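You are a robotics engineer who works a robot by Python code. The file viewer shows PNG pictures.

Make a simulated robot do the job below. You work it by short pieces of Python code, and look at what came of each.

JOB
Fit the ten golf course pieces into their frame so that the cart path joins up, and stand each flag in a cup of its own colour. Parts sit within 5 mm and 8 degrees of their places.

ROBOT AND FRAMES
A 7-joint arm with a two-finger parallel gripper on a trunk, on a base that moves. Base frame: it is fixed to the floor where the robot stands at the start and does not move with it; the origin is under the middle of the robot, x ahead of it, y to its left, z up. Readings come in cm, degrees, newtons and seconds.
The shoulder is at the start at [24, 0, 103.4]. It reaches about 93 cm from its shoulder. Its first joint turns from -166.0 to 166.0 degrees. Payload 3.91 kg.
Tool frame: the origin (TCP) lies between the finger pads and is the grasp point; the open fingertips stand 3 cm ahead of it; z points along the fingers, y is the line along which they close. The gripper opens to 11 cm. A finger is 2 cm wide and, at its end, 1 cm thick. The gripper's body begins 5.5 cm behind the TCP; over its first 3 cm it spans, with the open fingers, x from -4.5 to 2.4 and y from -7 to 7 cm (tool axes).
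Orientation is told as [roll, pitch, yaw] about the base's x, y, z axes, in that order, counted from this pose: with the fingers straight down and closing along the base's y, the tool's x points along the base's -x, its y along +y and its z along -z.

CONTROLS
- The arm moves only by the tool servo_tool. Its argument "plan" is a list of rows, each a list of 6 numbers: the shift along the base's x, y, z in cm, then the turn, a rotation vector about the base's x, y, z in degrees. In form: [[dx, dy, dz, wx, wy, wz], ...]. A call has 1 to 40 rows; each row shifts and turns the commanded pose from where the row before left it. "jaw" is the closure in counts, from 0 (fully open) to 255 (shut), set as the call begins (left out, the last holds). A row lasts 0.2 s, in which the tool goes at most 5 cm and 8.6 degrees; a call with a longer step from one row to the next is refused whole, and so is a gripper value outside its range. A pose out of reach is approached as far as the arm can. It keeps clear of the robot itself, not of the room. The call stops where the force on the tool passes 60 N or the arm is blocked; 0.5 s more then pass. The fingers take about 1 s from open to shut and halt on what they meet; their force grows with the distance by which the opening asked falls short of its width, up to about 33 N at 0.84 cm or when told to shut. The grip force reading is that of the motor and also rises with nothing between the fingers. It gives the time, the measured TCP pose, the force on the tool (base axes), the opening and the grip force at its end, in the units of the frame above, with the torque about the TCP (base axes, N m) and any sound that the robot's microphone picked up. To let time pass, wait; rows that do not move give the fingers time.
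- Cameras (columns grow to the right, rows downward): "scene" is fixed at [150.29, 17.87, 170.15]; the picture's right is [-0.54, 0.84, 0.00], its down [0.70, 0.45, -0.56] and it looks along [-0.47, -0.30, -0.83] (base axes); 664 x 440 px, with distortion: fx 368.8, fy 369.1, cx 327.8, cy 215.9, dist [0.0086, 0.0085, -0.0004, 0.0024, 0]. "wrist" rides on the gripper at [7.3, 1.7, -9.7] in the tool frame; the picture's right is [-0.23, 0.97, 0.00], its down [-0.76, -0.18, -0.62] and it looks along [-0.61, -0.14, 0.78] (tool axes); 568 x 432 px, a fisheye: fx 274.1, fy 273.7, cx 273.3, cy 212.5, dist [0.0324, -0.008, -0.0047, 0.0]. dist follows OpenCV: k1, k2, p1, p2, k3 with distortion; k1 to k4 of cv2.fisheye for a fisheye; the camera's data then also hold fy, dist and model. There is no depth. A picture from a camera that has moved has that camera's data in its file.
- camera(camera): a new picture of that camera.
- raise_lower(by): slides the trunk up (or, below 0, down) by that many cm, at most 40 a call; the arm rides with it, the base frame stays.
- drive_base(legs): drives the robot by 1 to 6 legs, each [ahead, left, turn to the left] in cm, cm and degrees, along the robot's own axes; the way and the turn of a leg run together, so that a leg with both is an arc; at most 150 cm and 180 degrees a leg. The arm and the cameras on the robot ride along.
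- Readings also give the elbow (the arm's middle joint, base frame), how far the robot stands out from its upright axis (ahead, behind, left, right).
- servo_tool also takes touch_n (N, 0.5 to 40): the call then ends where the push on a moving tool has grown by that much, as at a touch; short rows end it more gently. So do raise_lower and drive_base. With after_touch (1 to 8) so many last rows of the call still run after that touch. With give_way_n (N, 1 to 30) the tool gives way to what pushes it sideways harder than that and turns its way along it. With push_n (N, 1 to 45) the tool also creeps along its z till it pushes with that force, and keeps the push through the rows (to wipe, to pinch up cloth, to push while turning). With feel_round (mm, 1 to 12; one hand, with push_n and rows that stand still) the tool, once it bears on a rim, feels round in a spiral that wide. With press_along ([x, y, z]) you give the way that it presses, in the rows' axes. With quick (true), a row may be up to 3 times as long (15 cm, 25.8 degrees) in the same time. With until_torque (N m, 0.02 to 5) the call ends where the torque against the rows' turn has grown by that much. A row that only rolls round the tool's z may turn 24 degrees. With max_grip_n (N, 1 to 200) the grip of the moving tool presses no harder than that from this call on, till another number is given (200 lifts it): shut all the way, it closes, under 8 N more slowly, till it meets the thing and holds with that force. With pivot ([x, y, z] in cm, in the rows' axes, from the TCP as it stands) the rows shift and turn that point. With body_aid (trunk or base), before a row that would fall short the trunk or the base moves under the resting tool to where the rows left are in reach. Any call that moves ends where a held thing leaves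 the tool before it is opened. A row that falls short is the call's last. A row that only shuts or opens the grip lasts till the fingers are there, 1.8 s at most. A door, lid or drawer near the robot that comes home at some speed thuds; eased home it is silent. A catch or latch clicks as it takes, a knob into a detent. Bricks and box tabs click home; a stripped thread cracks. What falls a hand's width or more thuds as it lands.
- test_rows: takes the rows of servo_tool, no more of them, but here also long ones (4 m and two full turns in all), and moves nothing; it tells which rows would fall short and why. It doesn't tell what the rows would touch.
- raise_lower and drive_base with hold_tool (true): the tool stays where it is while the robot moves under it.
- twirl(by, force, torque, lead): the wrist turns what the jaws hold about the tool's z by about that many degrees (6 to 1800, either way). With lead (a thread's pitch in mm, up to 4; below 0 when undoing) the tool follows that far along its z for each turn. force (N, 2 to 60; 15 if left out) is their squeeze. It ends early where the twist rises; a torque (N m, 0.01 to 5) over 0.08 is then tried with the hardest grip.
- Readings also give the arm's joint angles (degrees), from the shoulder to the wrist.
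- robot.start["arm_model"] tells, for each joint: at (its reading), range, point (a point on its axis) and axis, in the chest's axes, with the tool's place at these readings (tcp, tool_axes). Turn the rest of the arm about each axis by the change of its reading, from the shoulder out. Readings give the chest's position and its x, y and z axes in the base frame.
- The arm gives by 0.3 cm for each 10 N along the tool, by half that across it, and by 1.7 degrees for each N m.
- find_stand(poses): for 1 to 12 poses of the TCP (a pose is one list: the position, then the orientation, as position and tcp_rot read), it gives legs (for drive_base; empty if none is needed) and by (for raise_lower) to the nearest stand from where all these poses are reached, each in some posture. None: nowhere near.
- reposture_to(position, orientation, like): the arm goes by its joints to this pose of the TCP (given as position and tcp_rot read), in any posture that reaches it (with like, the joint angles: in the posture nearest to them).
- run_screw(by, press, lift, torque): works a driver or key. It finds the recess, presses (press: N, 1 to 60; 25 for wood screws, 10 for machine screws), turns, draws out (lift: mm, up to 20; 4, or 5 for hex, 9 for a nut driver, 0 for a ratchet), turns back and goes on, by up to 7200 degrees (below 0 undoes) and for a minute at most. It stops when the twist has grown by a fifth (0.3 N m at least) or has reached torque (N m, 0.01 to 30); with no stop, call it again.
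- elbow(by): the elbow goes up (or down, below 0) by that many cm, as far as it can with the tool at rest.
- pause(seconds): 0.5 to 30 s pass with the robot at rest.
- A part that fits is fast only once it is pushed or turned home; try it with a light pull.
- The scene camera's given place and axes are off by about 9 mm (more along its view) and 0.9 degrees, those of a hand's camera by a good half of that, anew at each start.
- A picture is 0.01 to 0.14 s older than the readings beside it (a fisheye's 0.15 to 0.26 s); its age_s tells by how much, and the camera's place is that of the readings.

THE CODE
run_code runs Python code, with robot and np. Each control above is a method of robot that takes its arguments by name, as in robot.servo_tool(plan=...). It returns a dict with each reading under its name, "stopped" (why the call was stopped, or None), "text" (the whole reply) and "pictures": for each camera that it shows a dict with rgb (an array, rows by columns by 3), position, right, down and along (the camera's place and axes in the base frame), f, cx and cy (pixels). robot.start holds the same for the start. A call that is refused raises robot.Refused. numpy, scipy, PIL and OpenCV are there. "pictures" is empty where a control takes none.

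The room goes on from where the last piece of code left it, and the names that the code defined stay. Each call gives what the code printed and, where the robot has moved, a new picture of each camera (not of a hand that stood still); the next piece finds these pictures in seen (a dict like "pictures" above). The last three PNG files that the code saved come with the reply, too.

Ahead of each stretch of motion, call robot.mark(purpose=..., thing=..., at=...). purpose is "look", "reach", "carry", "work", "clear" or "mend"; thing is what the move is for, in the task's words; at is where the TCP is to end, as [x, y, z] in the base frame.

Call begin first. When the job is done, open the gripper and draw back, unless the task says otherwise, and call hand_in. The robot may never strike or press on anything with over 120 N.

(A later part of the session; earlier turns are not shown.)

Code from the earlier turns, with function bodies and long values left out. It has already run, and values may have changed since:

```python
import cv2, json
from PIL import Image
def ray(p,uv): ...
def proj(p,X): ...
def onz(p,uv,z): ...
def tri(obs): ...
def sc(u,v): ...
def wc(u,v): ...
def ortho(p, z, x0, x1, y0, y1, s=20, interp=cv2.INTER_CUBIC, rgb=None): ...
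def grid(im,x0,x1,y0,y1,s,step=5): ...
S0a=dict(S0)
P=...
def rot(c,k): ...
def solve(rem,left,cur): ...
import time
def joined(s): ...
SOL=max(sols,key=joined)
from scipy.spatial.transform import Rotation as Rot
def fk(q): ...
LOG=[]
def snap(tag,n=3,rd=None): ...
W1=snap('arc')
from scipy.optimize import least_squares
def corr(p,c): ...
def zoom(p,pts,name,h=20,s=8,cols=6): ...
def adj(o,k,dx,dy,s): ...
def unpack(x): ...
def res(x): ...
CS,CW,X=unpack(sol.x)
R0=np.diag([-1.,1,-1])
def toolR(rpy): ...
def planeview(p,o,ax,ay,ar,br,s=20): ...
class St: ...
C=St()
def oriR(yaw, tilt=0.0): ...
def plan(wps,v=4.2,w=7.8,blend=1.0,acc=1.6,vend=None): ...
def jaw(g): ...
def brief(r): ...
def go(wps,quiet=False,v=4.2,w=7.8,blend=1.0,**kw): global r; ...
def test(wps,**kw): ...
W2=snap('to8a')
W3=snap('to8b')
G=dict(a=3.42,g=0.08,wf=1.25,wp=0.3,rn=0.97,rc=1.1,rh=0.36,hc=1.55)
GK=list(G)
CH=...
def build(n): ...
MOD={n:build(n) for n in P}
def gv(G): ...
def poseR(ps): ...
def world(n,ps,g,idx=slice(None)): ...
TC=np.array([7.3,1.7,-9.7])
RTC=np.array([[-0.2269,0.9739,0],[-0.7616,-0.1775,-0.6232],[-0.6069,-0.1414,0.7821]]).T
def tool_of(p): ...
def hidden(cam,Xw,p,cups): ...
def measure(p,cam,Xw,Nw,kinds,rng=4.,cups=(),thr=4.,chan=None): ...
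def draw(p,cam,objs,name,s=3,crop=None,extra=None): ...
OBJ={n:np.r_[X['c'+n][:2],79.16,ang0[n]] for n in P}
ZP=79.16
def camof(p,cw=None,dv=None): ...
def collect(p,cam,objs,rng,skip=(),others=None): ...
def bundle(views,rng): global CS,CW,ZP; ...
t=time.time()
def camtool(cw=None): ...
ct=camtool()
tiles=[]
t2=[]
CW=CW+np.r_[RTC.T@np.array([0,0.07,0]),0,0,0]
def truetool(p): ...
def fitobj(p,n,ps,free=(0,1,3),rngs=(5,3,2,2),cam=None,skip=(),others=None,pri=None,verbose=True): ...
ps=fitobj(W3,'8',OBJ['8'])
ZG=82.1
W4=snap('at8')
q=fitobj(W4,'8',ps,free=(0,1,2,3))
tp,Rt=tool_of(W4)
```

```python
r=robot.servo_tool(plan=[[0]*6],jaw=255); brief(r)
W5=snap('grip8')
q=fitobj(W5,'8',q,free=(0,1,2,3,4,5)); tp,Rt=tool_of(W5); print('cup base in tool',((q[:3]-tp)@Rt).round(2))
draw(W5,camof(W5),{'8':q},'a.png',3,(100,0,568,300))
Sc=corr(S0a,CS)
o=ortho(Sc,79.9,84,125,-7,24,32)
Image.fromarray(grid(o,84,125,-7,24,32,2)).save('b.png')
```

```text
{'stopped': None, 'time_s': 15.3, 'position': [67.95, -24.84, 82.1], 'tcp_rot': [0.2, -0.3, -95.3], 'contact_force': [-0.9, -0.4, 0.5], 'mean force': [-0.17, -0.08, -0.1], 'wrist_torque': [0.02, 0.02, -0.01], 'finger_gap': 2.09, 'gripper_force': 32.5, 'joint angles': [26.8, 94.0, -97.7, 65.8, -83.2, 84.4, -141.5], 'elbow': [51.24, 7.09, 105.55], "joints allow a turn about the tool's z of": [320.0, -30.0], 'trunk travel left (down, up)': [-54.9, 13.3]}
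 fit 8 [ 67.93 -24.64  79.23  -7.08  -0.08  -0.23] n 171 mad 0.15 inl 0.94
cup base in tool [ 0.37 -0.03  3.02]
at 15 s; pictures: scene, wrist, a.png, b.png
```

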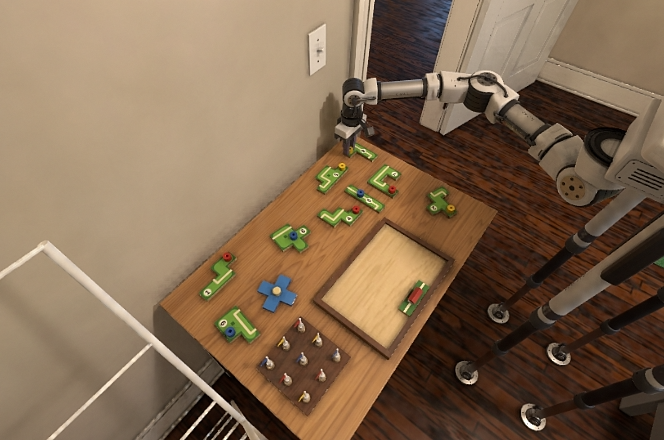

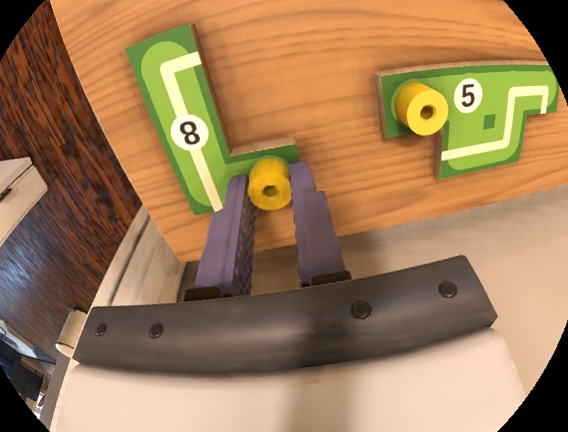

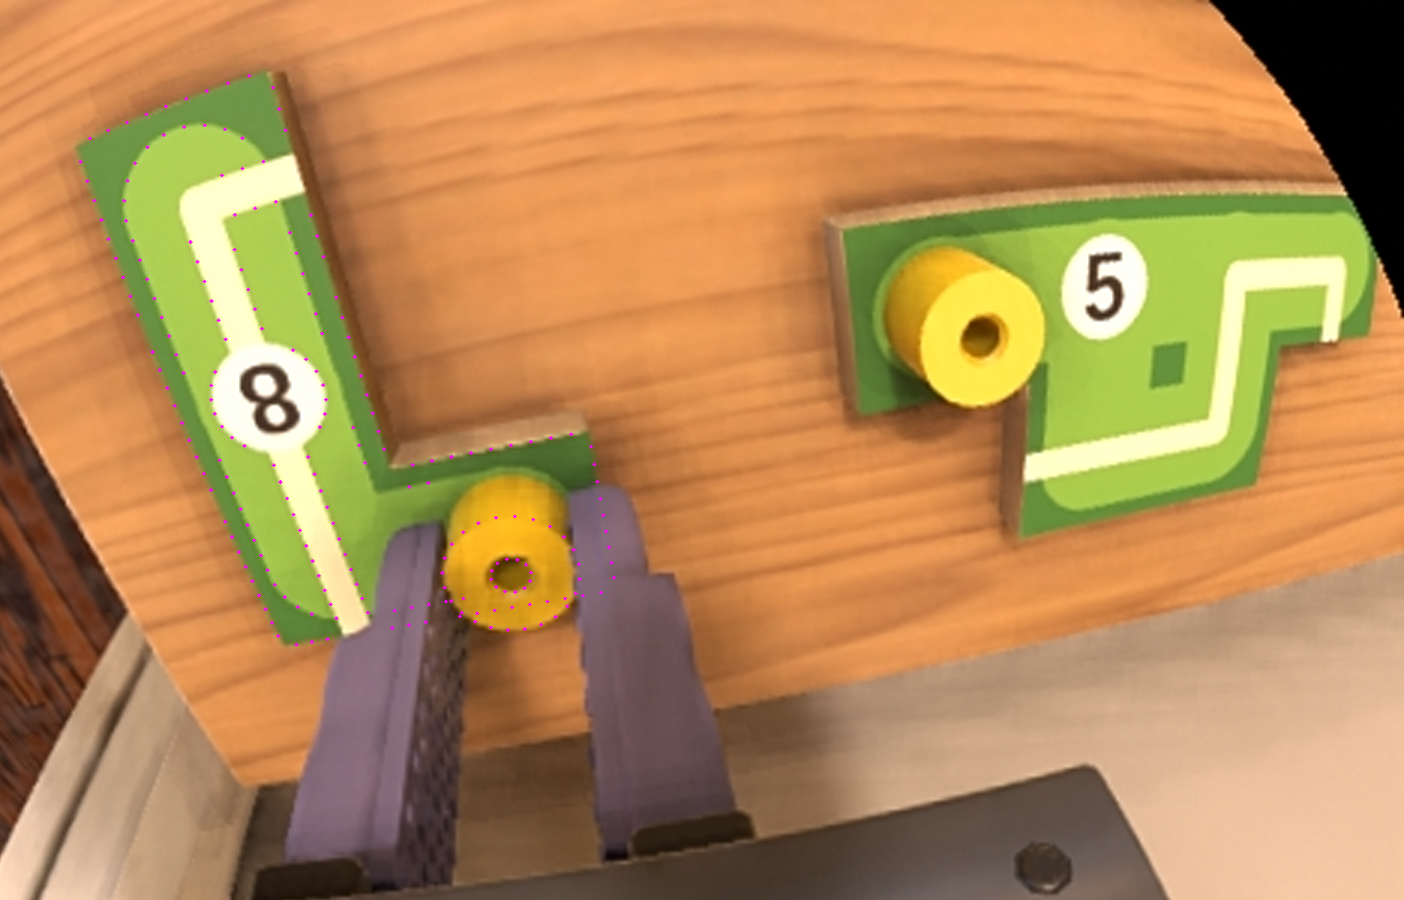

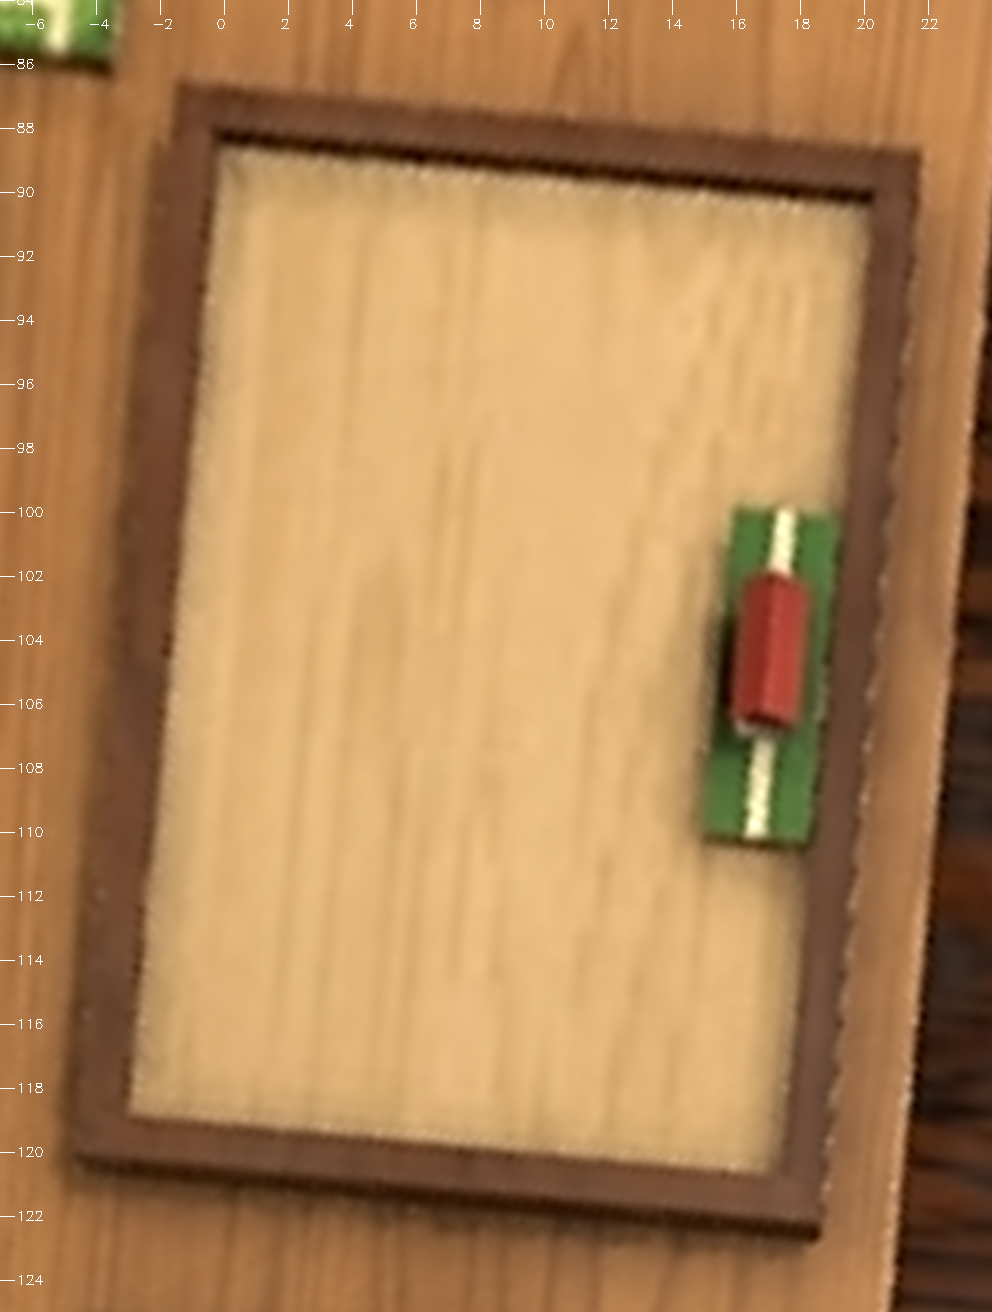

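```python
FR=np.array([104.4,8.55,80.0,-5.3])
def cellpos(rc,F=None):
    F=FR if F is None else F
    return F[:2]+poseR([0,0,0,F[3]])[:2,:2]@(np.array([rc[0]-4,rc[1]-2.5])*G['a'])
def tcell(n):
    k,dr,dc=SOL[n][:3]; c=rot(P[n]['cup'],k); return (c[0]+dr,c[1]+dc)
t8=cellpos(tcell('8')); print(t8)
wps=[(C.p[0]+0.2,C.p[1]+0.4,87.5,-95.5,0),(t8[0]-2,t8[1]-3,87.5,-93.7,0),(t8[0],t8[1]-0.35,85.4,-93.7,0)]
test(wps)
robot.mark(purpose='carry',thing='golf course piece 8',at=[float(t8[0]),float(t8[1]),82.8])
go(wps)
W6=snap('hover8')
Image.fromarray(W6['rgb']).resize((1420,1080),Image.LANCZOS).save('a.png')
```

```text
[94.3643609 11.1944713]
14 every row is in reach
{'stopped': None, 'time_s': 18.5, 'position': [94.53, 10.82, 85.37], 'tcp_rot': [-0.4, 0.0, -93.9], 'contact_force': [-0.9, 0.0, 0.0], 'wrist_torque': [0.0, 0.03, 0.03], 'finger_gap': 2.09, 'gripper_force': 33.5, 'joint angles': [13.6, 104.6, -93.7, 124.8, -79.8, 79.0, -71.7], 'elbow': [59.44, 5.25, 112.25], "joints allow a turn about the tool's z of": [250.0, -100.0], 'trunk travel left (down, up)': [-54.9, 13.3]}
 cmd [94.36 10.84 85.4 ] -93.7 err [ 0.17 -0.02 -0.03]
at 19 s; pictures: scene, wrist, a.png
```

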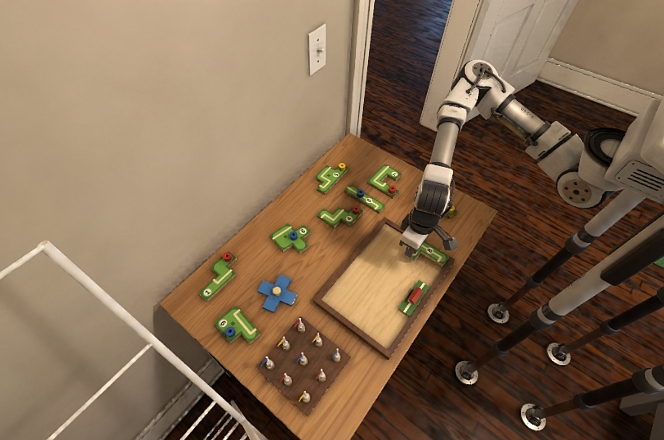

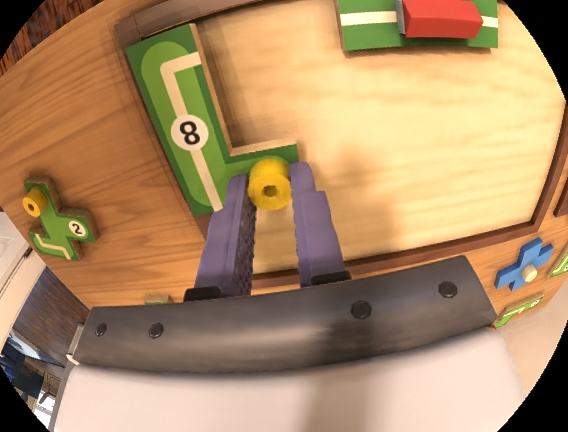

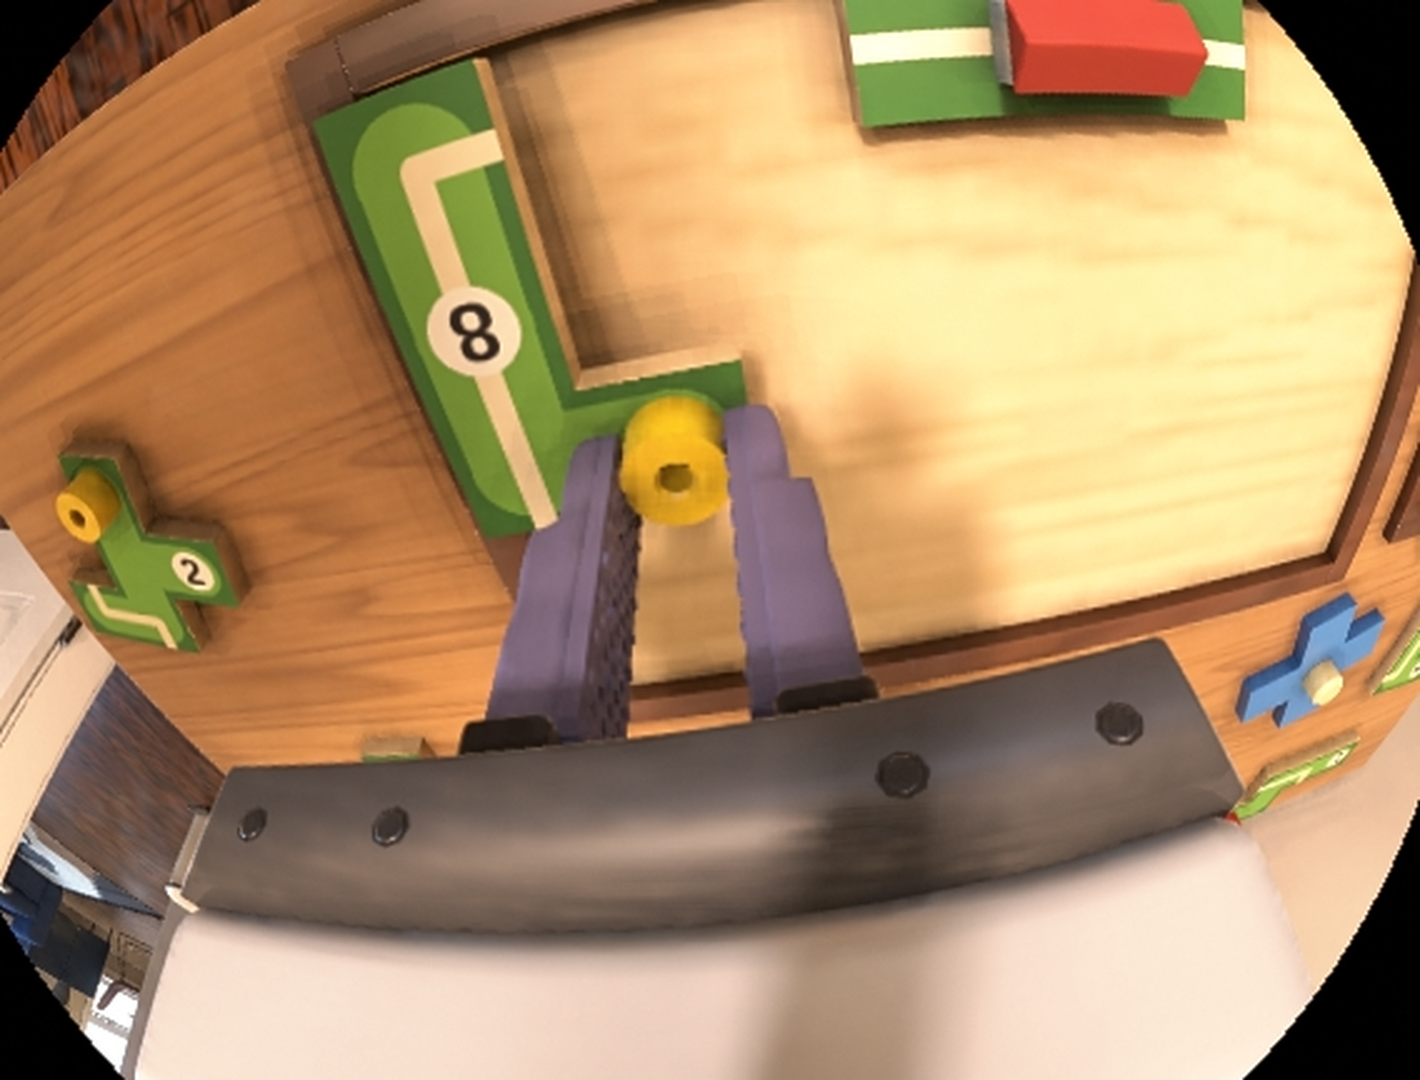

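```python
FG=dict(m=0.05,wr=1.35,hf=-0.95,hk=0.05,gk=0.05,wpk=0.32)
FK=list(FG)
def buildF():
    S=[]
    def add(kind,base,nrm,terms,side=None):
        M=np.zeros((3,1+len(FK))); M[:2,0]=np.array(base)-[4,2.5]
        for k,v in terms.items(): M[:,1+FK.index(k)]+=v
        S.append((kind,M,np.r_[nrm,0.]))
    for d,fix,lo,hi in [((-1,0),-0.5,-0.5,5.5),((1,0),8.5,-0.5,5.5),((0,-1),-0.5,-0.5,8.5),((0,1),5.5,-0.5,8.5)]:
        d3=np.r_[d,0.]
        for t in np.arange(lo+0.15,hi-0.1,0.15):
            b=(fix,t) if d[0] else (t,fix)
            club=(d==(0,1) and 2.2<t<5.8)
            add('fouter',b,d,{'m':d3,'wr':d3})
            if not club:
                add('ftop',b,d,{'m':d3}); add('ffloor',b,d,{'m':d3,'hf':[0,0,1]})
    for t in np.arange(2.6,5.45,0.1):
        add('kout',(t,4.5),(0,-1),{'gk':[0,1,0],'hk':[0,0,1]})
        if abs(t-4)>1.05:
            add('kout',(t,5.5),(0,1),{'gk':[0,-1,0],'hk':[0,0,1]})
            for sg in(1,-1): add('kpath',(t,5),(0,sg),{'wpk':[0,sg,0],'hk':[0,0,1]})
    for t in(4.58,4.66,4.74,4.82,5.18,5.26,5.34,5.42):
        add('kout',(2.5,t),(-1,0),{'gk':[1,0,0],'hk':[0,0,1]}); add('kout',(5.5,t),(1,0),{'gk':[-1,0,0],'hk':[0,0,1]})
    return dict(kind=np.array([s[0] for s in S]),M=np.array([s[1] for s in S]),N=np.array([s[2] for s in S]))
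MF=buildF()
CH.update(fouter=np.array([-.6,-.5,0]),ftop=np.array([.3,.5,.2]),ffloor=np.array([.3,.5,.2]),kout=CH['out'],kpath=CH['path'])
def fv(a=None,FG_=None): return np.r_[G['a'] if a is None else a,[FG[k] for k in FK] if FG_ is None else FG_]
def worldF(F,g,idx=slice(None)):
    R=poseR(F); return (MF['M'][idx]@g)@R.T+np.array(F[:3]),MF['N'][idx]@R.T
def behind(cam,Xw,n,ps,marg=0.25,th=1.05):
    """is the point hidden by piece n (slab with top at ps[2])?"""
    R=poseR(ps); o=(cam['position']-ps[:3])@R; d=(Xw-cam['position'])@R; bad=np.zeros(len(Xw),bool)
    cc=(np.array(P[n]['cells'])-P[n]['cup'])*G['a']
    for z in(0,-th/2,-th):
        t=(z-o[2])/d[:,2]; q=(o+d*t[:,None])[:,:2]
        bad|=(t<0.995)&((abs(q[:,None]-cc[None]).max(2)<G['a']/2+marg).any(1))
    return bad
def collectF(p,cam,F,rng,pieces={}):
    Xw,Nw=worldF(F,fv()); k=MF['kind']
    ok,m,n2=measure(p,cam,Xw,Nw,k,rng,[np.array(v[:3]) for v in pieces.values()])
    side=((cam['position']-Xw)*Nw).sum(1)   # >0: the camera is outside of that edge
    ok&=~((k=='ftop')&(side<0.5))&~((k=='ffloor')&(side>-0.5))&~((k=='fouter')&(side>-0.5))
    for n,ps in pieces.items(): ok&=~behind(cam,Xw,n,np.array(ps))
    # the house hides what is behind it
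    hc=np.r_[cellpos((4,5),F),F[2]]; R=poseR(F); o=(cam['position']-hc)@R; d=(Xw-cam['position'])@R
    for z in(0.3,1,1.7,2.4):
        q=o+d*((z-o[2])/d[:,2])[:,None]; ok&=~((abs(q[:,0])<2.7)&(abs(q[:,1])<(1.3 if z<2 else 0.6)))
    return np.where(ok)[0],m[ok],n2[ok]
def drawF(p,cam,F,name,s=2.5,pts=None,objs={}):
    im=cv2.resize(p['rgb'],None,fx=s,fy=s,interpolation=cv2.INTER_CUBIC)
    Xw,_=worldF(F,fv())
    def dot(uv,c):
        for u,v in uv:
            if abs(u)<2000 and abs(v)<2000: cv2.circle(im,(int(((u+.5)*s-.5)*16),int(((v+.5)*s-.5)*16)),18,c,-1,cv2.LINE_AA,4)
    dot(proj(cam,Xw if pts is None else Xw[pts]),(0,255,255))
    for n,ps in objs.items(): dot(proj(cam,world(n,ps,gv(G))[0]),(255,0,255))
    Image.fromarray(im[:int(330*s)]).save(name)
def inhand(p,ps,cam_dv=True):
    tp,Rt=truetool(p); return (ps[:3]-tp)@Rt,Rt.T@poseR(ps)
def fromhand(p,h):
    tp,Rt=truetool(p); e=Rot.from_matrix(Rt@h[1]).as_euler('xyz',degrees=True); return np.r_[tp+Rt@h[0],e[2],e[0],e[1]]
for p in LOG: p.setdefault('dv',np.zeros(6))
H=inhand(W5,q); h8=fitobj(W6,'8',fromhand(W6,H),free=range(6)); H2=inhand(W6,h8); print(H[0].round(2),H2[0].round(2),Rot.from_matrix(H2[1]@H[1].T).as_rotvec(degrees=True).round(2))
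idx,m,n2=collectF(W6,camof(W6),FR,6,{'8':h8})
drawF(W6,camof(W6),FR,'a.png',pts=idx,objs={'8':h8,'2':OBJ['2'],'P':OBJ['P']})
o=ortho(camof(W6),80,84,125,-7,24,32); Image.fromarray(grid(o,84,125,-7,24,32,2)).save('b.png')
```

```text
fit 8 [94.31 11.19 82.54 -5.71  0.19  0.29] n 170 mad 0.17 inl 0.88
[ 0.37 -0.03  3.02] [ 0.38 -0.03  3.01] [0.05 0.06 0.06]
at 19 s; pictures: a.png, b.png
```

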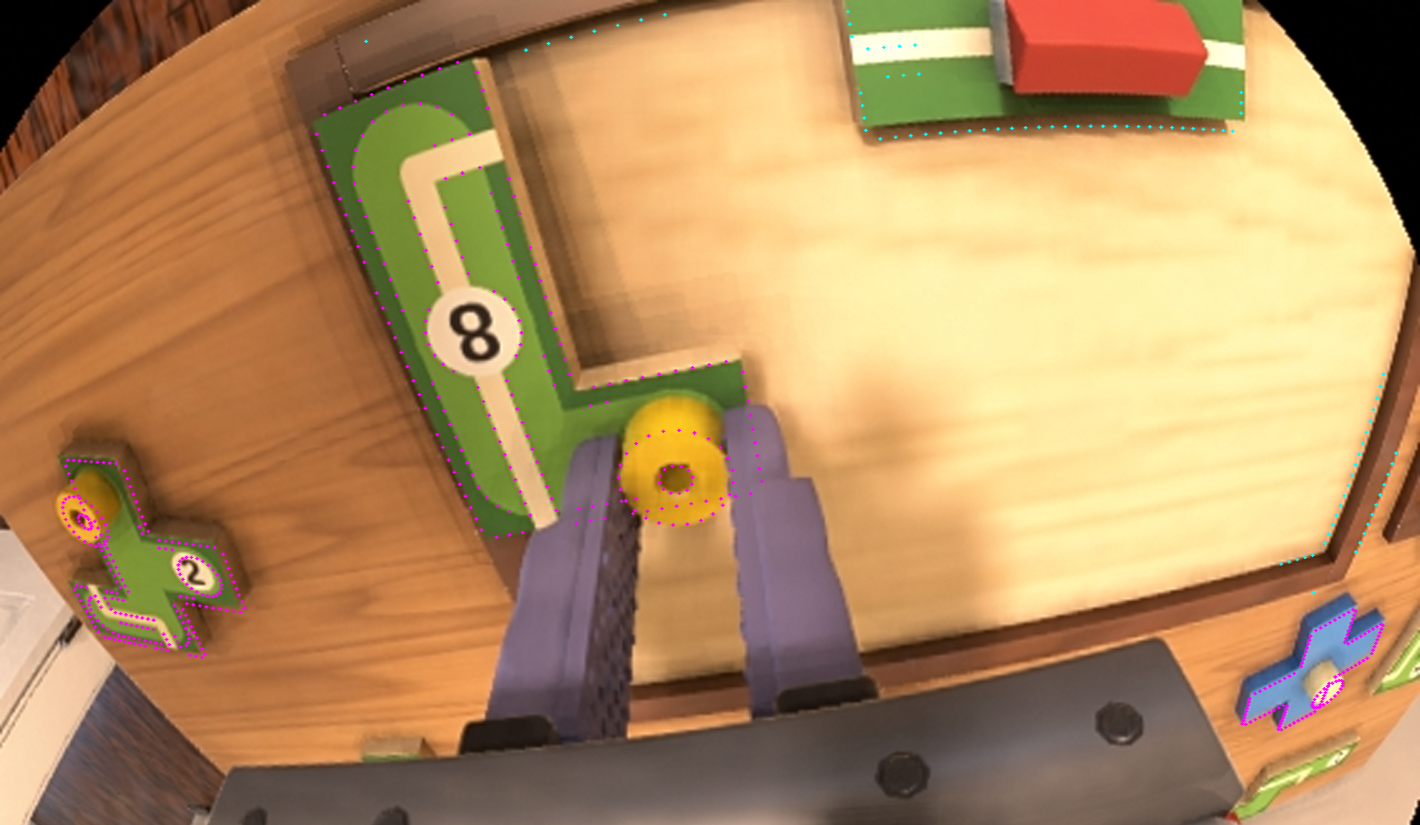

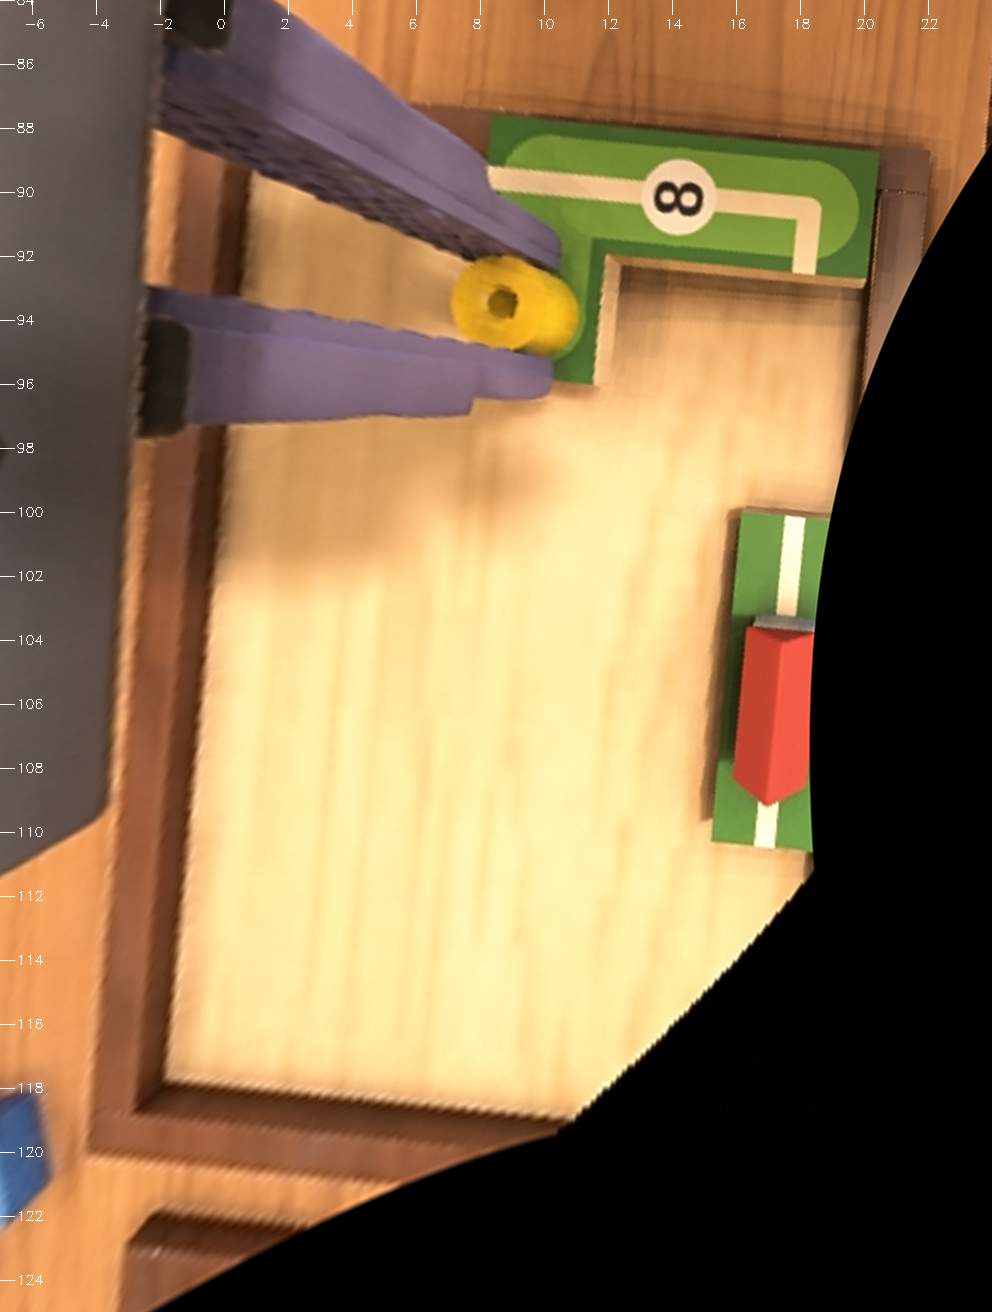

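```python
BODY=np.zeros((432,568),np.uint8)
cv2.fillPoly(BODY,[np.array([(86,303),(140,300),(200,295),(260,287),(330,276),(400,264),(466,251),(503,315),(530,400),(568,432),(40,432),(68,355)],np.int32)],1)
def hidden(cam,Xw,p,cups):
    o=cam['position']; d=Xw-o; bad=np.zeros(len(Xw),bool)
    for cpos in cups:
        for h in np.linspace(0.1,G['hc'],6):
            z=cpos[2]+h; t=(z-o[2])/d[:,2]; q=o+d*t[:,None]
            bad|=(t<0.995)&(np.hypot(*(q[:,:2]-cpos[:2]).T)<G['rc']+0.18)&(Xw[:,2]<cpos[2]+G['hc']*0.6)
    if cam['model']=='fisheye':
        tp,Rt=truetool(p); ot=(o-tp)@Rt; dt=d@Rt; gap=p['reading']['finger_gap']
        for z in np.r_[np.arange(-5,2.9,0.25),2.95]:
            t=(z-ot[2])/dt[:,2]; q=ot+dt*t[:,None]
            th=1.2 if z>0.2 else (1.7 if z>-2.8 else 2.3)
            bad|=(t>0)&(t<1)&(abs(q[:,0])<(1.15 if z>-2.8 else 1.6))&(abs(q[:,1])>gap/2-0.12)&(abs(q[:,1])<gap/2+th)
        uv=np.clip(np.nan_to_num(proj(cam,Xw)).round().astype(int),0,[567,431]); bad|=BODY[uv[:,1],uv[:,0]]>0
    return bad
ST={n:OBJ[n].copy() for n in P}       # static poses: 'n' on the table, 'nf' in the frame
ALL=list(P)
for p in [S0a]+LOG[:5]: p['keys']=list(ALL); p['held']={}
W5['keys']=[k for k in ALL if k!='8']; W5['held']={'8':q}; W6['keys']=list(W5['keys']); W6['held']={'8':h8}
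CAMT=np.array([7.70,1.83,-9.56])
def collect2(p,cam,rng):
    out=[]; allp={k:np.r_[ST[k],0,0] for k in p['keys']}; cups=[v[:3] for v in allp.values()]+[v[:3] for v in p['held'].values()]
    for k,ps in allp.items():
        n=k[0]; Xw,Nw=world(n,ps,gv(G)); kinds=MOD[n]['kind']
        ok,m,n2=measure(p,cam,Xw,Nw,kinds,rng,cups)
        for hn,hp in p['held'].items():
            if hn in P: ok&=~behind(cam,Xw,hn,hp)
        dist=np.linalg.norm(Xw[0]-cam['position'])
        if dist>40: ok&=~np.isin(kinds,['fair','hole','path','num'])
        if len(k)>1: ok&=~np.isin(kinds,['out'])
        if n=='P': ok&=kinds!='cupw'
        if 'mask' in p:
            mm=np.clip(m.round().astype(int),0,[567,431]); ok&=p['mask'][mm[:,1],mm[:,0]]==0
        if ok.sum()>12: out.append((k,np.where(ok)[0],m[ok],n2[ok]))
    pcs={k[0]:v for k,v in allp.items() if len(k)>1}; pcs.update({k:v for k,v in p['held'].items() if k in P})
    idx,m,n2=collectF(p,cam,FR,rng,pcs)
    if len(idx)>8: out.append(('F',idx,m,n2))
    return out
from scipy.sparse import lil_matrix
def bundle2(views,rng,fixg=False):
    global CS,CW,ZP,ZF,FR
    obs=[collect2(p,camof(p),rng if p['model']=='fisheye' else min(rng,2.)) for p in views]
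    ks=[k for k in ST if any(o[0]==k for ob in obs for o in ob)]
    wv=[i for i,p in enumerate(views) if p['model']=='fisheye']
    x0=np.r_[CS,CW,gv(G),ZP,0,ZF,FR,fv()[1:],np.concatenate([ST[k][[0,1,3]] for k in ks]),np.concatenate([views[i]['dv'] for i in wv])]
    o1=33; o2=o1+3*len(ks)
    def fview(x,i):
        g=x[12:20]; p=views[i]; e=[np.zeros(0)]
        cam=camof(p,x[6:12],x[o2+6*wv.index(i):][:6]) if i in wv else corr(p,x[:6])
        Xs=[]
        for k,idx,m,n2 in obs[i]:
            if k=='F': Xs.append(worldF(x[23:27],np.r_[g[0],x[27:33]],idx)[0])
            else:
                j=o1+3*ks.index(k); gg=g.copy()
                if i not in wv: gg[1]+=x[21]
                Xs.append(world(k[0],[x[j],x[j+1],x[20] if len(k)==1 else x[22],x[j+2]],gg,idx)[0])
        if not Xs: return np.zeros(0)
        return ((proj(cam,np.vstack(Xs))-np.vstack([o[2] for o in obs[i]]))*np.vstack([o[3] for o in obs[i]])).sum(1)
    def prior(x):
        ctp=TC+RTC@x[6:9]
        return np.concatenate([x[:3]/0.6,x[3:6]/0.6,(ctp-CAMT)/[0.05,0.04,0.01],x[9:12]/0.35,[x[21]/0.1,(x[22]-x[25]-x[30])/0.3],(x[27:33]-[.05,1.35,-.95,.05,.05,.32])/[.1,.3,.3,.3,.1,.1],(x[o2:].reshape(-1,6)/0.07).ravel()])
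    x=x0.copy()
    for it in range(4):
        Hh=np.zeros((len(x),len(x))); b=np.zeros(len(x)); es=[]
        for i in range(len(views)):
            e=fview(x,i); es.append(e)
            if not len(e): continue
            cols=list(range(6,33) if i in wv else list(range(6))+list(range(12,33)))+[o1+3*ks.index(o[0])+j for o in obs[i] if o[0]!='F' for j in range(3)]+([o2+6*wv.index(i)+j for j in range(6)] if i in wv else [])
            J=np.zeros((len(e),len(cols)))
            for a,c in enumerate(cols):
                xx=x.copy(); xx[c]+=1e-4; J[:,a]=(fview(xx,i)-e)/1e-4
            sg=0.4 if rng<3.5 else 1.5; wt=1/(1+(e/sg)**2)/0.7**2
            Hh[np.ix_(cols,cols)]+=J.T@(J*wt[:,None]); b[cols]+=J.T@(wt*e)
        e=prior(x); J=np.stack([(prior(x+np.eye(len(x))[c]*1e-4)-e)/1e-4 for c in range(len(x))],1)
        Hh+=J.T@J+1e-4*np.eye(len(x)); b+=J.T@e
        x-=np.linalg.solve(Hh,b)
    CS,CW,ZP,ZF,FR=x[:6],x[6:12],x[20],x[22],x[23:27]; G.update(zip(GK,x[12:20])); FG.update(zip(FK,x[27:33]))
    for j,k in enumerate(ks): ST[k]=np.array([x[o1+3*j],x[o1+3*j+1],ZP if len(k)==1 else ZF,x[o1+3*j+2]])
    for j,i in enumerate(wv): views[i]['dv']=x[o2+6*j:o2+6*j+6]
    sd=np.sqrt(np.diag(np.linalg.inv(Hh)))
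    return es,sd,obs
ZF=80.0
def report(es,sd):
    print('mad',[(len(e),round(float(np.median(abs(e))),2)) for e in es if len(e)]); print('CW',CW.round(2),'sd',sd[6:12].round(2),'ZP %.2f ZF %.2f'%(ZP,ZF))
    print('FR',FR.round(2),sd[23:27].round(2),{k:round(float(v),3) for k,v in FG.items()},sd[27:33].round(2)); print({k:round(float(v),3) for k,v in G.items()})
for rng in(6,5,3,2,2): es,sd,obs=bundle2([S0a]+LOG,rng)
report(es,sd)
for p in LOG: print(p['tag'],p['dv'].round(2),(truetool(p)[0]-p['reading']['position']).round(2))
h8=fitobj(W6,'8',h8,free=range(6)); print(cellpos(tcell('8')))
drawF(W6,camof(W6),FR,'a.png',pts=obs[-1][-1][1],objs={'8':h8,'2':ST['2'],'P':ST['P']})
```

```text
mad [(1470, 0.11), (267, 0.11), (505, 0.12), (1029, 0.1), (469, 0.13), (417, 0.13), (228, 0.14), (497, 0.12)]
CW [ 0.03 -0.42 -0.16 -0.09  0.11  0.33] sd [0.04 0.03 0.03 0.05 0.05 0.06] ZP 79.13 ZF 80.32
FR [104.36   8.73  80.06  -5.17] [0.07 0.07 0.06 0.09] {'m': 0.043, 'wr': 1.483, 'hf': -0.692, 'hk': 0.265, 'gk': 0.041, 'wpk': 0.309} [0.02 0.05 0.05 0.06 0.01 0.01]
{'a': 3.408, 'g': 0.053, 'wf': 1.256, 'wp': 0.322, 'rn': 0.991, 'rc': 1.12, 'rh': 0.333, 'hc': 1.44}
start [-0.01 -0.03 -0.01  0.01 -0.   -0.03] [ 0.04 -0.12  0.15]
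arc [-0.01 -0.01 -0.01 -0.02  0.04  0.11] [-0.08 -0.17  0.07]
to8a [-0.14  0.03  0.15  0.   -0.05 -0.08] [-0.11  0.04  0.09]
to8b [ 0.01  0.15  0.01  0.04 -0.03  0.01] [ 0.09 -0.04  0.24]
at8 [ 0.06 -0.   -0.08 -0.01 -0.    0.  ] [ 0.03 -0.16  0.08]
grip8 [ 0.06 -0.01 -0.11  0.01  0.03  0.  ] [ 0.02 -0.17  0.04]
hover8 [ 0.03 -0.15  0.04 -0.03  0.02 -0.01] [-0.17 -0.17  0.22]
 fit 8 [94.34 11.02 82.6  -5.65  0.16  0.5 ] n 178 mad 0.17 inl 0.92
[94.33333893 11.34875394]
at 19 s; pictures: a.png
```

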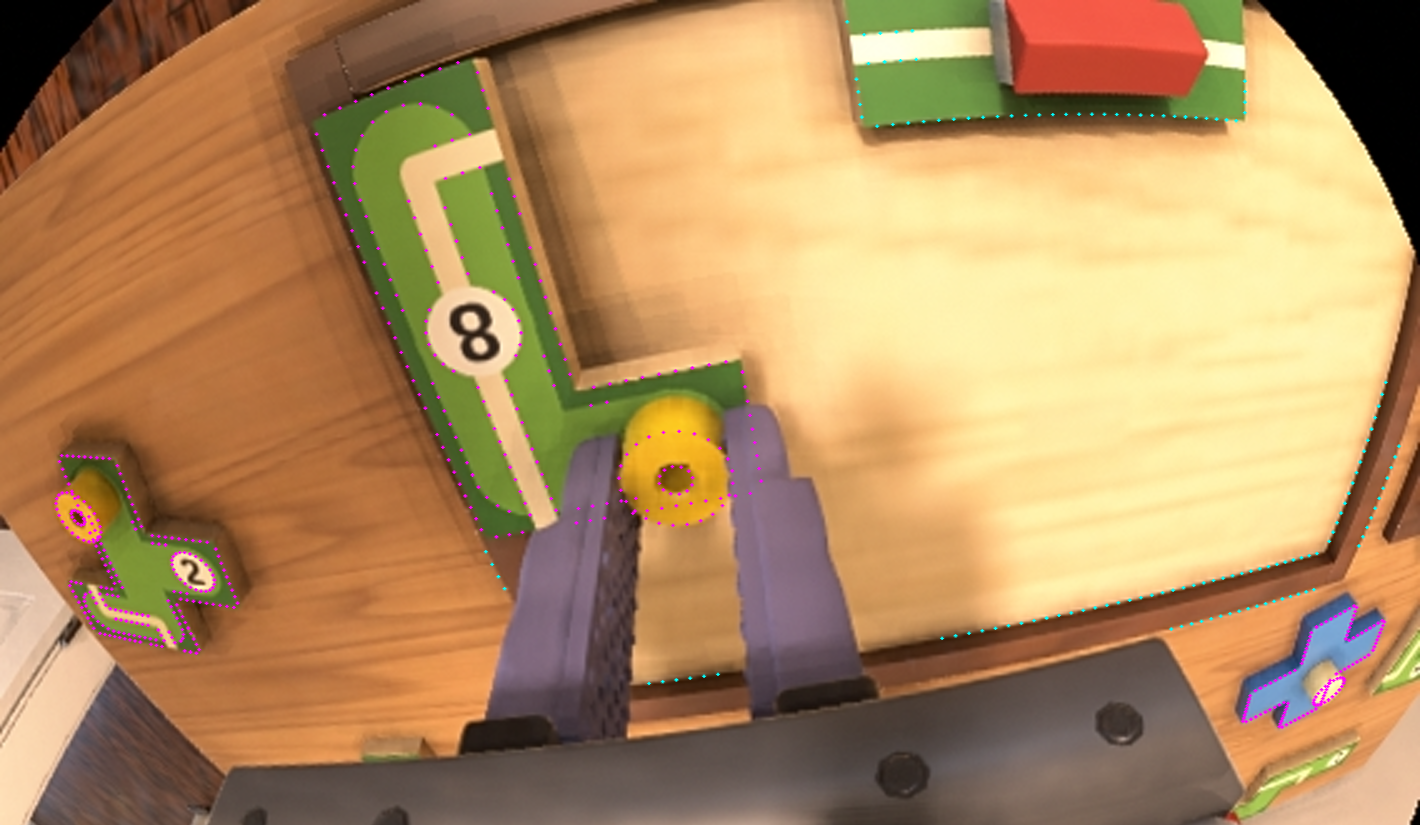

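```python
KEYS=[k for k in ALL if k!='8']
def locate(p,rngs=(6,4,2.5,2),verbose=True):
    for rng in rngs:
        ob=collect2(p,camof(p),rng)
        if not ob: print('nothing seen'); return
        Xw=np.vstack([worldF(FR,fv(),o[1])[0] if o[0]=='F' else world(o[0][0],ST[o[0]],gv(G),o[1])[0] for o in ob]); m=np.vstack([o[2] for o in ob]); n2=np.vstack([o[3] for o in ob])
        def f(d,raw=False):
            e=((proj(camof(p,dv=d),Xw)-m)*n2).sum(1)
            if raw: return e
            e=e/(0.4 if rng<3.5 else 1.5); return np.r_[np.sign(e)*np.sqrt(np.log1p(e*e))*(0.57 if rng<3.5 else 1.5),d/[.12,.12,.12,.1,.1,.15]]
        s=least_squares(f,p['dv']); p['dv']=s.x
    e=f(s.x,True); sd=np.sqrt(np.diag(np.linalg.inv(s.jac.T@s.jac)))
    if verbose: print(' loc',p['tag'],s.x.round(2),'sd',sd.round(2),{o[0]:len(o[1]) for o in ob},'mad',np.median(abs(e)).round(2),'tool-cmd',(truetool(p)[0]-p['cmd'][:3]).round(2))
    return ob
def look(tag,held=None):
    global H
    p=snap(tag); p['dv']=np.zeros(6); p['keys']=list(KEYS); p['held']={}; p['cmd']=np.r_[C.p,C.yaw,C.tilt]
    if held:
        ps=fitobj(p,held,fromhand(p,H),free=range(6),verbose=False,rngs=(4,2.5),skip=('cupw',)); H=inhand(p,ps); p['held']={held:ps}
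    locate(p)
    if held:
        ps=fitobj(p,held,fromhand(p,H),free=range(6),rngs=(2,2),skip=('cupw',)); H=inhand(p,ps); p['held']={held:ps}; print(' in hand',H[0].round(2))
    return p
def wrap(a): return (a+180)%360-180
def target(n): return np.r_[cellpos(tcell(n)),ZF,FR[3]+90*SOL[n][0]]
def err(p,n,tg=None):
    ps=p['held'][n]; tg=target(n) if tg is None else tg
    cc=np.c_[(np.array(P[n]['cells'])-P[n]['cup'])*G['a'],np.zeros(len(P[n]['cells']))]
    a=cc@poseR(ps).T+ps[:3]; b=cc@poseR(tg).T+tg[:3]
    print(' to go: d',(tg[:3]-ps[:3]).round(2),'turn %.2f'%wrap(tg[3]-ps[3]),'worst cell %.2f'%np.hypot(*(a-b)[:,:2].T).max(),'lowest cell %.2f'%(a[:,2].min()-ps[2]))
    return tg[:3]-ps[:3],wrap(tg[3]-ps[3])
H=inhand(W6,h8); W6['held']={'8':h8}; W6['cmd']=np.r_[C.p,C.yaw,0]
d,dy=err(W6,'8')
go([(C.p[0]+d[0],C.p[1]+d[1],C.p[2]+d[2]+0.95,C.yaw+dy,0)],v=1.0)
W7=look('low8','8'); d,dy=err(W7,'8')
```

```text
to go: d [-0.01  0.33 -2.27] turn 0.47 worst cell 0.33 lowest cell 0.00
{'stopped': None, 'time_s': 19.4, 'position': [94.34, 11.22, 84.11], 'tcp_rot': [-0.1, 0.0, -93.4], 'contact_force': [0.2, 0.7, 0.2], 'wrist_torque': [0.02, 0.0, 0.02], 'finger_gap': 2.09, 'gripper_force': 32.6, 'joint angles': [13.3, 103.8, -95.3, 125.5, -81.5, 78.1, -71.3], 'elbow': [59.52, 5.15, 111.53], "joints allow a turn about the tool's z of": [250.0, -100.0], 'trunk travel left (down, up)': [-54.9, 13.3]}
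 cmd [94.36 11.18 84.08] -93.22615642945406 err [-0.02  0.04  0.03]
 loc low8 [ 0.2  -0.11  0.18  0.07  0.01  0.03] sd [0.01 0.01 0.01 0.04 0.02 0.02] {'2': 225, '1': 57, 'P': 63, 'F': 131} mad 0.14 tool-cmd [ 0.04 -0.11  0.24]
 fit 8 [94.37 11.43 81.32 -5.08  0.21  0.33] n 179 mad 0.14 inl 0.92
 in hand [ 0.36 -0.04  3.  ]
 to go: d [-0.04 -0.08 -1.  ] turn -0.10 worst cell 0.09 lowest cell 0.00
at 19 s; pictures: scene, wrist
```

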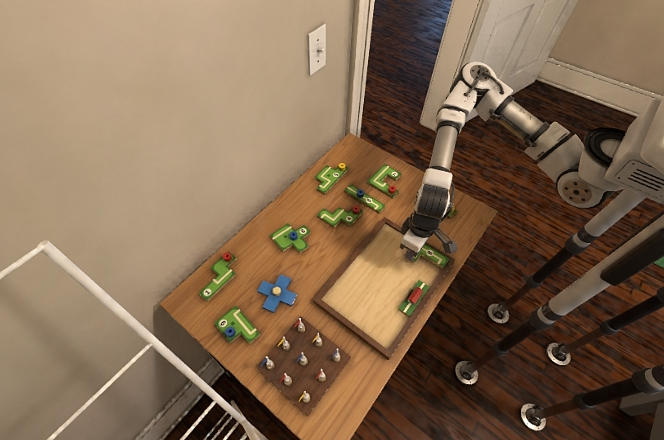

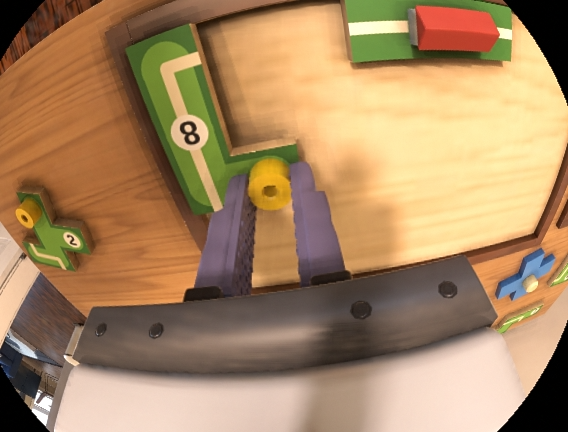

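```python
def rel(rows,**kw):
    global r
    rows=[[float(x) for x in a] for a in rows]
    r=robot.servo_tool(plan=rows,**kw); A=np.sum(rows,0)
    C.p=C.p+A[:3]; C.yaw+=A[5]; C.R=oriR(C.yaw,C.tilt); brief(r); print(' cmd',C.p.round(2),round(C.yaw,2),'err',(np.array(r['position'])-C.p).round(2)); return r
def setdown(d,dy,extra=0.05,touch=5):
    dz=d[2]-extra
    return rel([[d[0],d[1],-0.12,0,0,dy],[0,0,(dz+0.12)*0.3,0,0,0],[0,0,(dz+0.12)*0.4,0,0,0],[0,0,(dz+0.12)*0.3,0,0,0]],touch_n=touch)
setdown(d,dy)
W8=look('in8','8'); d,dy=err(W8,'8')
```

```text
{'stopped': "stopped in row 4: the force on the tool changed by as much as was asked; the commanded pose now lies on the row's line, as far along as the tool got", 'time_s': 21.0, 'position': [94.3, 10.96, 83.33], 'tcp_rot': [-0.1, 0.0, -93.4], 'contact_force': [-0.6, 0.4, 1.0], 'wrist_torque': [-0.02, -0.01, -0.01], 'finger_gap': 2.09, 'gripper_force': 33.1, 'joint angles': [13.2, 103.3, -96.3, 125.4, -82.6, 77.5, -71.3], 'elbow': [59.65, 5.13, 111.41], "joints allow a turn about the tool's z of": [250.0, -100.0], 'trunk travel left (down, up)': [-54.9, 13.3], 'stopped in row 4': "the force on the tool changed by as much as was asked; the commanded pose now lies on the row's line, as far along as the tool got"}
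 cmd [94.32 11.1  83.03] -93.32 err [-0.02 -0.14  0.3 ]
 loc in8 [ 0.04  0.13 -0.05  0.09 -0.02  0.06] sd [0.01 0.01 0.01 0.05 0.03 0.02] {'2': 225, '1': 58, 'P': 51, 'F': 117} mad 0.13 tool-cmd [-0.01 -0.1   0.32]
 fit 8 [94.29 11.36 80.36 -5.14  0.22  0.23] n 180 mad 0.13 inl 0.91
 in hand [ 0.36 -0.03  2.99]
 to go: d [ 0.05 -0.01 -0.04] turn -0.04 worst cell 0.05 lowest cell 0.00
at 21 s; pictures: scene, wrist
```

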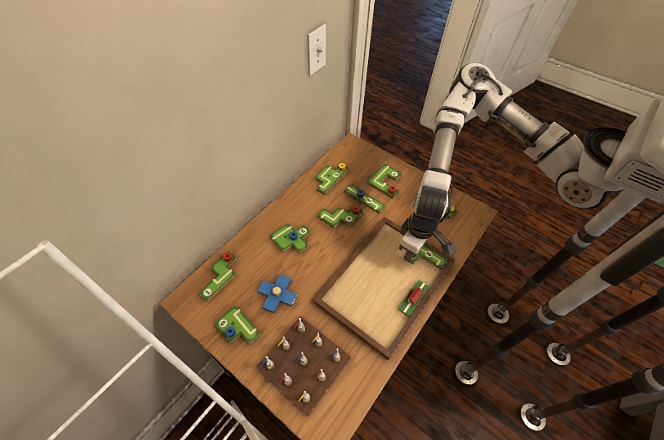

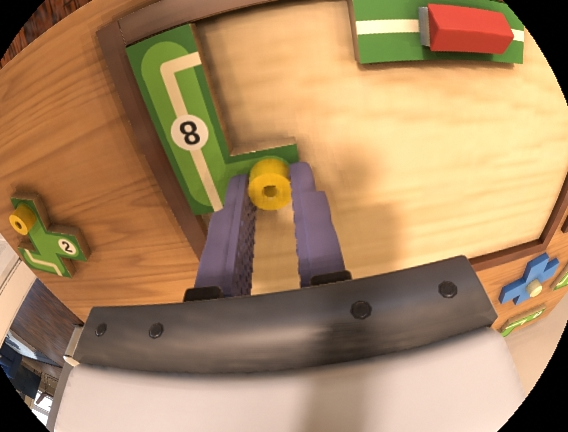

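```python
GAP=3.8
def release(n,p,lift=3.2,gap=GAP):
    ps=p['held'][n]; ST[n+'f']=np.array([ps[0],ps[1],ZF,ps[3]]); KEYS.append(n+'f')
    C.p[2]=truetool(p)[0][2]-0.22
    robot.mark(purpose='clear',thing='golf course piece '+n if n!='P' else 'pond piece',at=[float(C.p[0]),float(C.p[1]),float(C.p[2]+lift)])
    rel([[0]*6,[0,0,lift*0.35,0,0,0],[0,0,lift*0.65,0,0,0]],jaw=jaw(gap))
ZF=80.35
release('8',W8)
OFF=np.array([0.03,-0.12,0.15])    # true tool minus command
def tooldirs(yaw): R=oriR(yaw); return R[:,0],R[:,1]
def pregrasp(n,yaw,via=(),z=85.3,tilt=0,back=0.0):
    c=ST[n]; robot.mark(purpose='reach',thing='golf course piece '+n if n!='P' else 'pond piece',at=[float(c[0]),float(c[1]),82.1])
    Rt=oriR(yaw,tilt); tcp=np.array([c[0],c[1],ZP])-Rt@np.array([0.1,0,3.05])-OFF
    e=tcp-Rt[:,2]*(z-82.1)
    wps=list(via)+[(e[0],e[1],e[2],yaw,tilt)]
    test(wps); go(wps); return look('pre'+n)
p=pregrasp('5',-95,via=[(C.p[0]-2,C.p[1]-3,88,C.yaw,0),(77,-21,88,-95,0)])
```

```text
{'stopped': None, 'time_s': 22.7, 'position': [94.22, 10.94, 86.36], 'tcp_rot': [-0.1, 0.0, -93.4], 'contact_force': [0.8, 1.0, -0.7], 'wrist_torque': [0.02, 0.02, 0.01], 'finger_gap': 3.81, 'gripper_force': 0.0, 'joint angles': [14.0, 105.3, -92.1, 125.1, -78.5, 79.7, -72.2], 'elbow': [59.3, 5.43, 112.69], "joints allow a turn about the tool's z of": [250.0, -100.0], 'trunk travel left (down, up)': [-54.9, 13.3]}
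 cmd [94.32 11.1  86.33] -93.32 err [-0.1  -0.16  0.03]
12 every row is in reach
{'stopped': None, 'time_s': 25.6, 'position': [76.04, -22.68, 85.39], 'tcp_rot': [0.0, 0.1, -94.7], 'contact_force': [-0.7, 0.3, 0.1], 'wrist_torque': [0.04, 0.0, 0.0], 'finger_gap': 3.81, 'gripper_force': 0.1, 'joint angles': [21.5, 97.1, -96.3, 70.2, -81.1, 86.6, -132.5], 'elbow': [54.27, 6.04, 107.35], "joints allow a turn about the tool's z of": [310.0, -40.0], 'trunk travel left (down, up)': [-54.9, 13.3]}
 cmd [ 76.14 -22.71  85.23] -95.0 err [-0.1   0.03  0.16]
 loc pre5 [ 0.05  0.01  0.15  0.1   0.1  -0.02] sd [0.01 0.01 0.01 0.08 0.07 0.03] {'7': 84, '5': 241, '3': 36} mad 0.15 tool-cmd [ 0.04 -0.15  0.32]
at 26 s; pictures: scene, wrist
```

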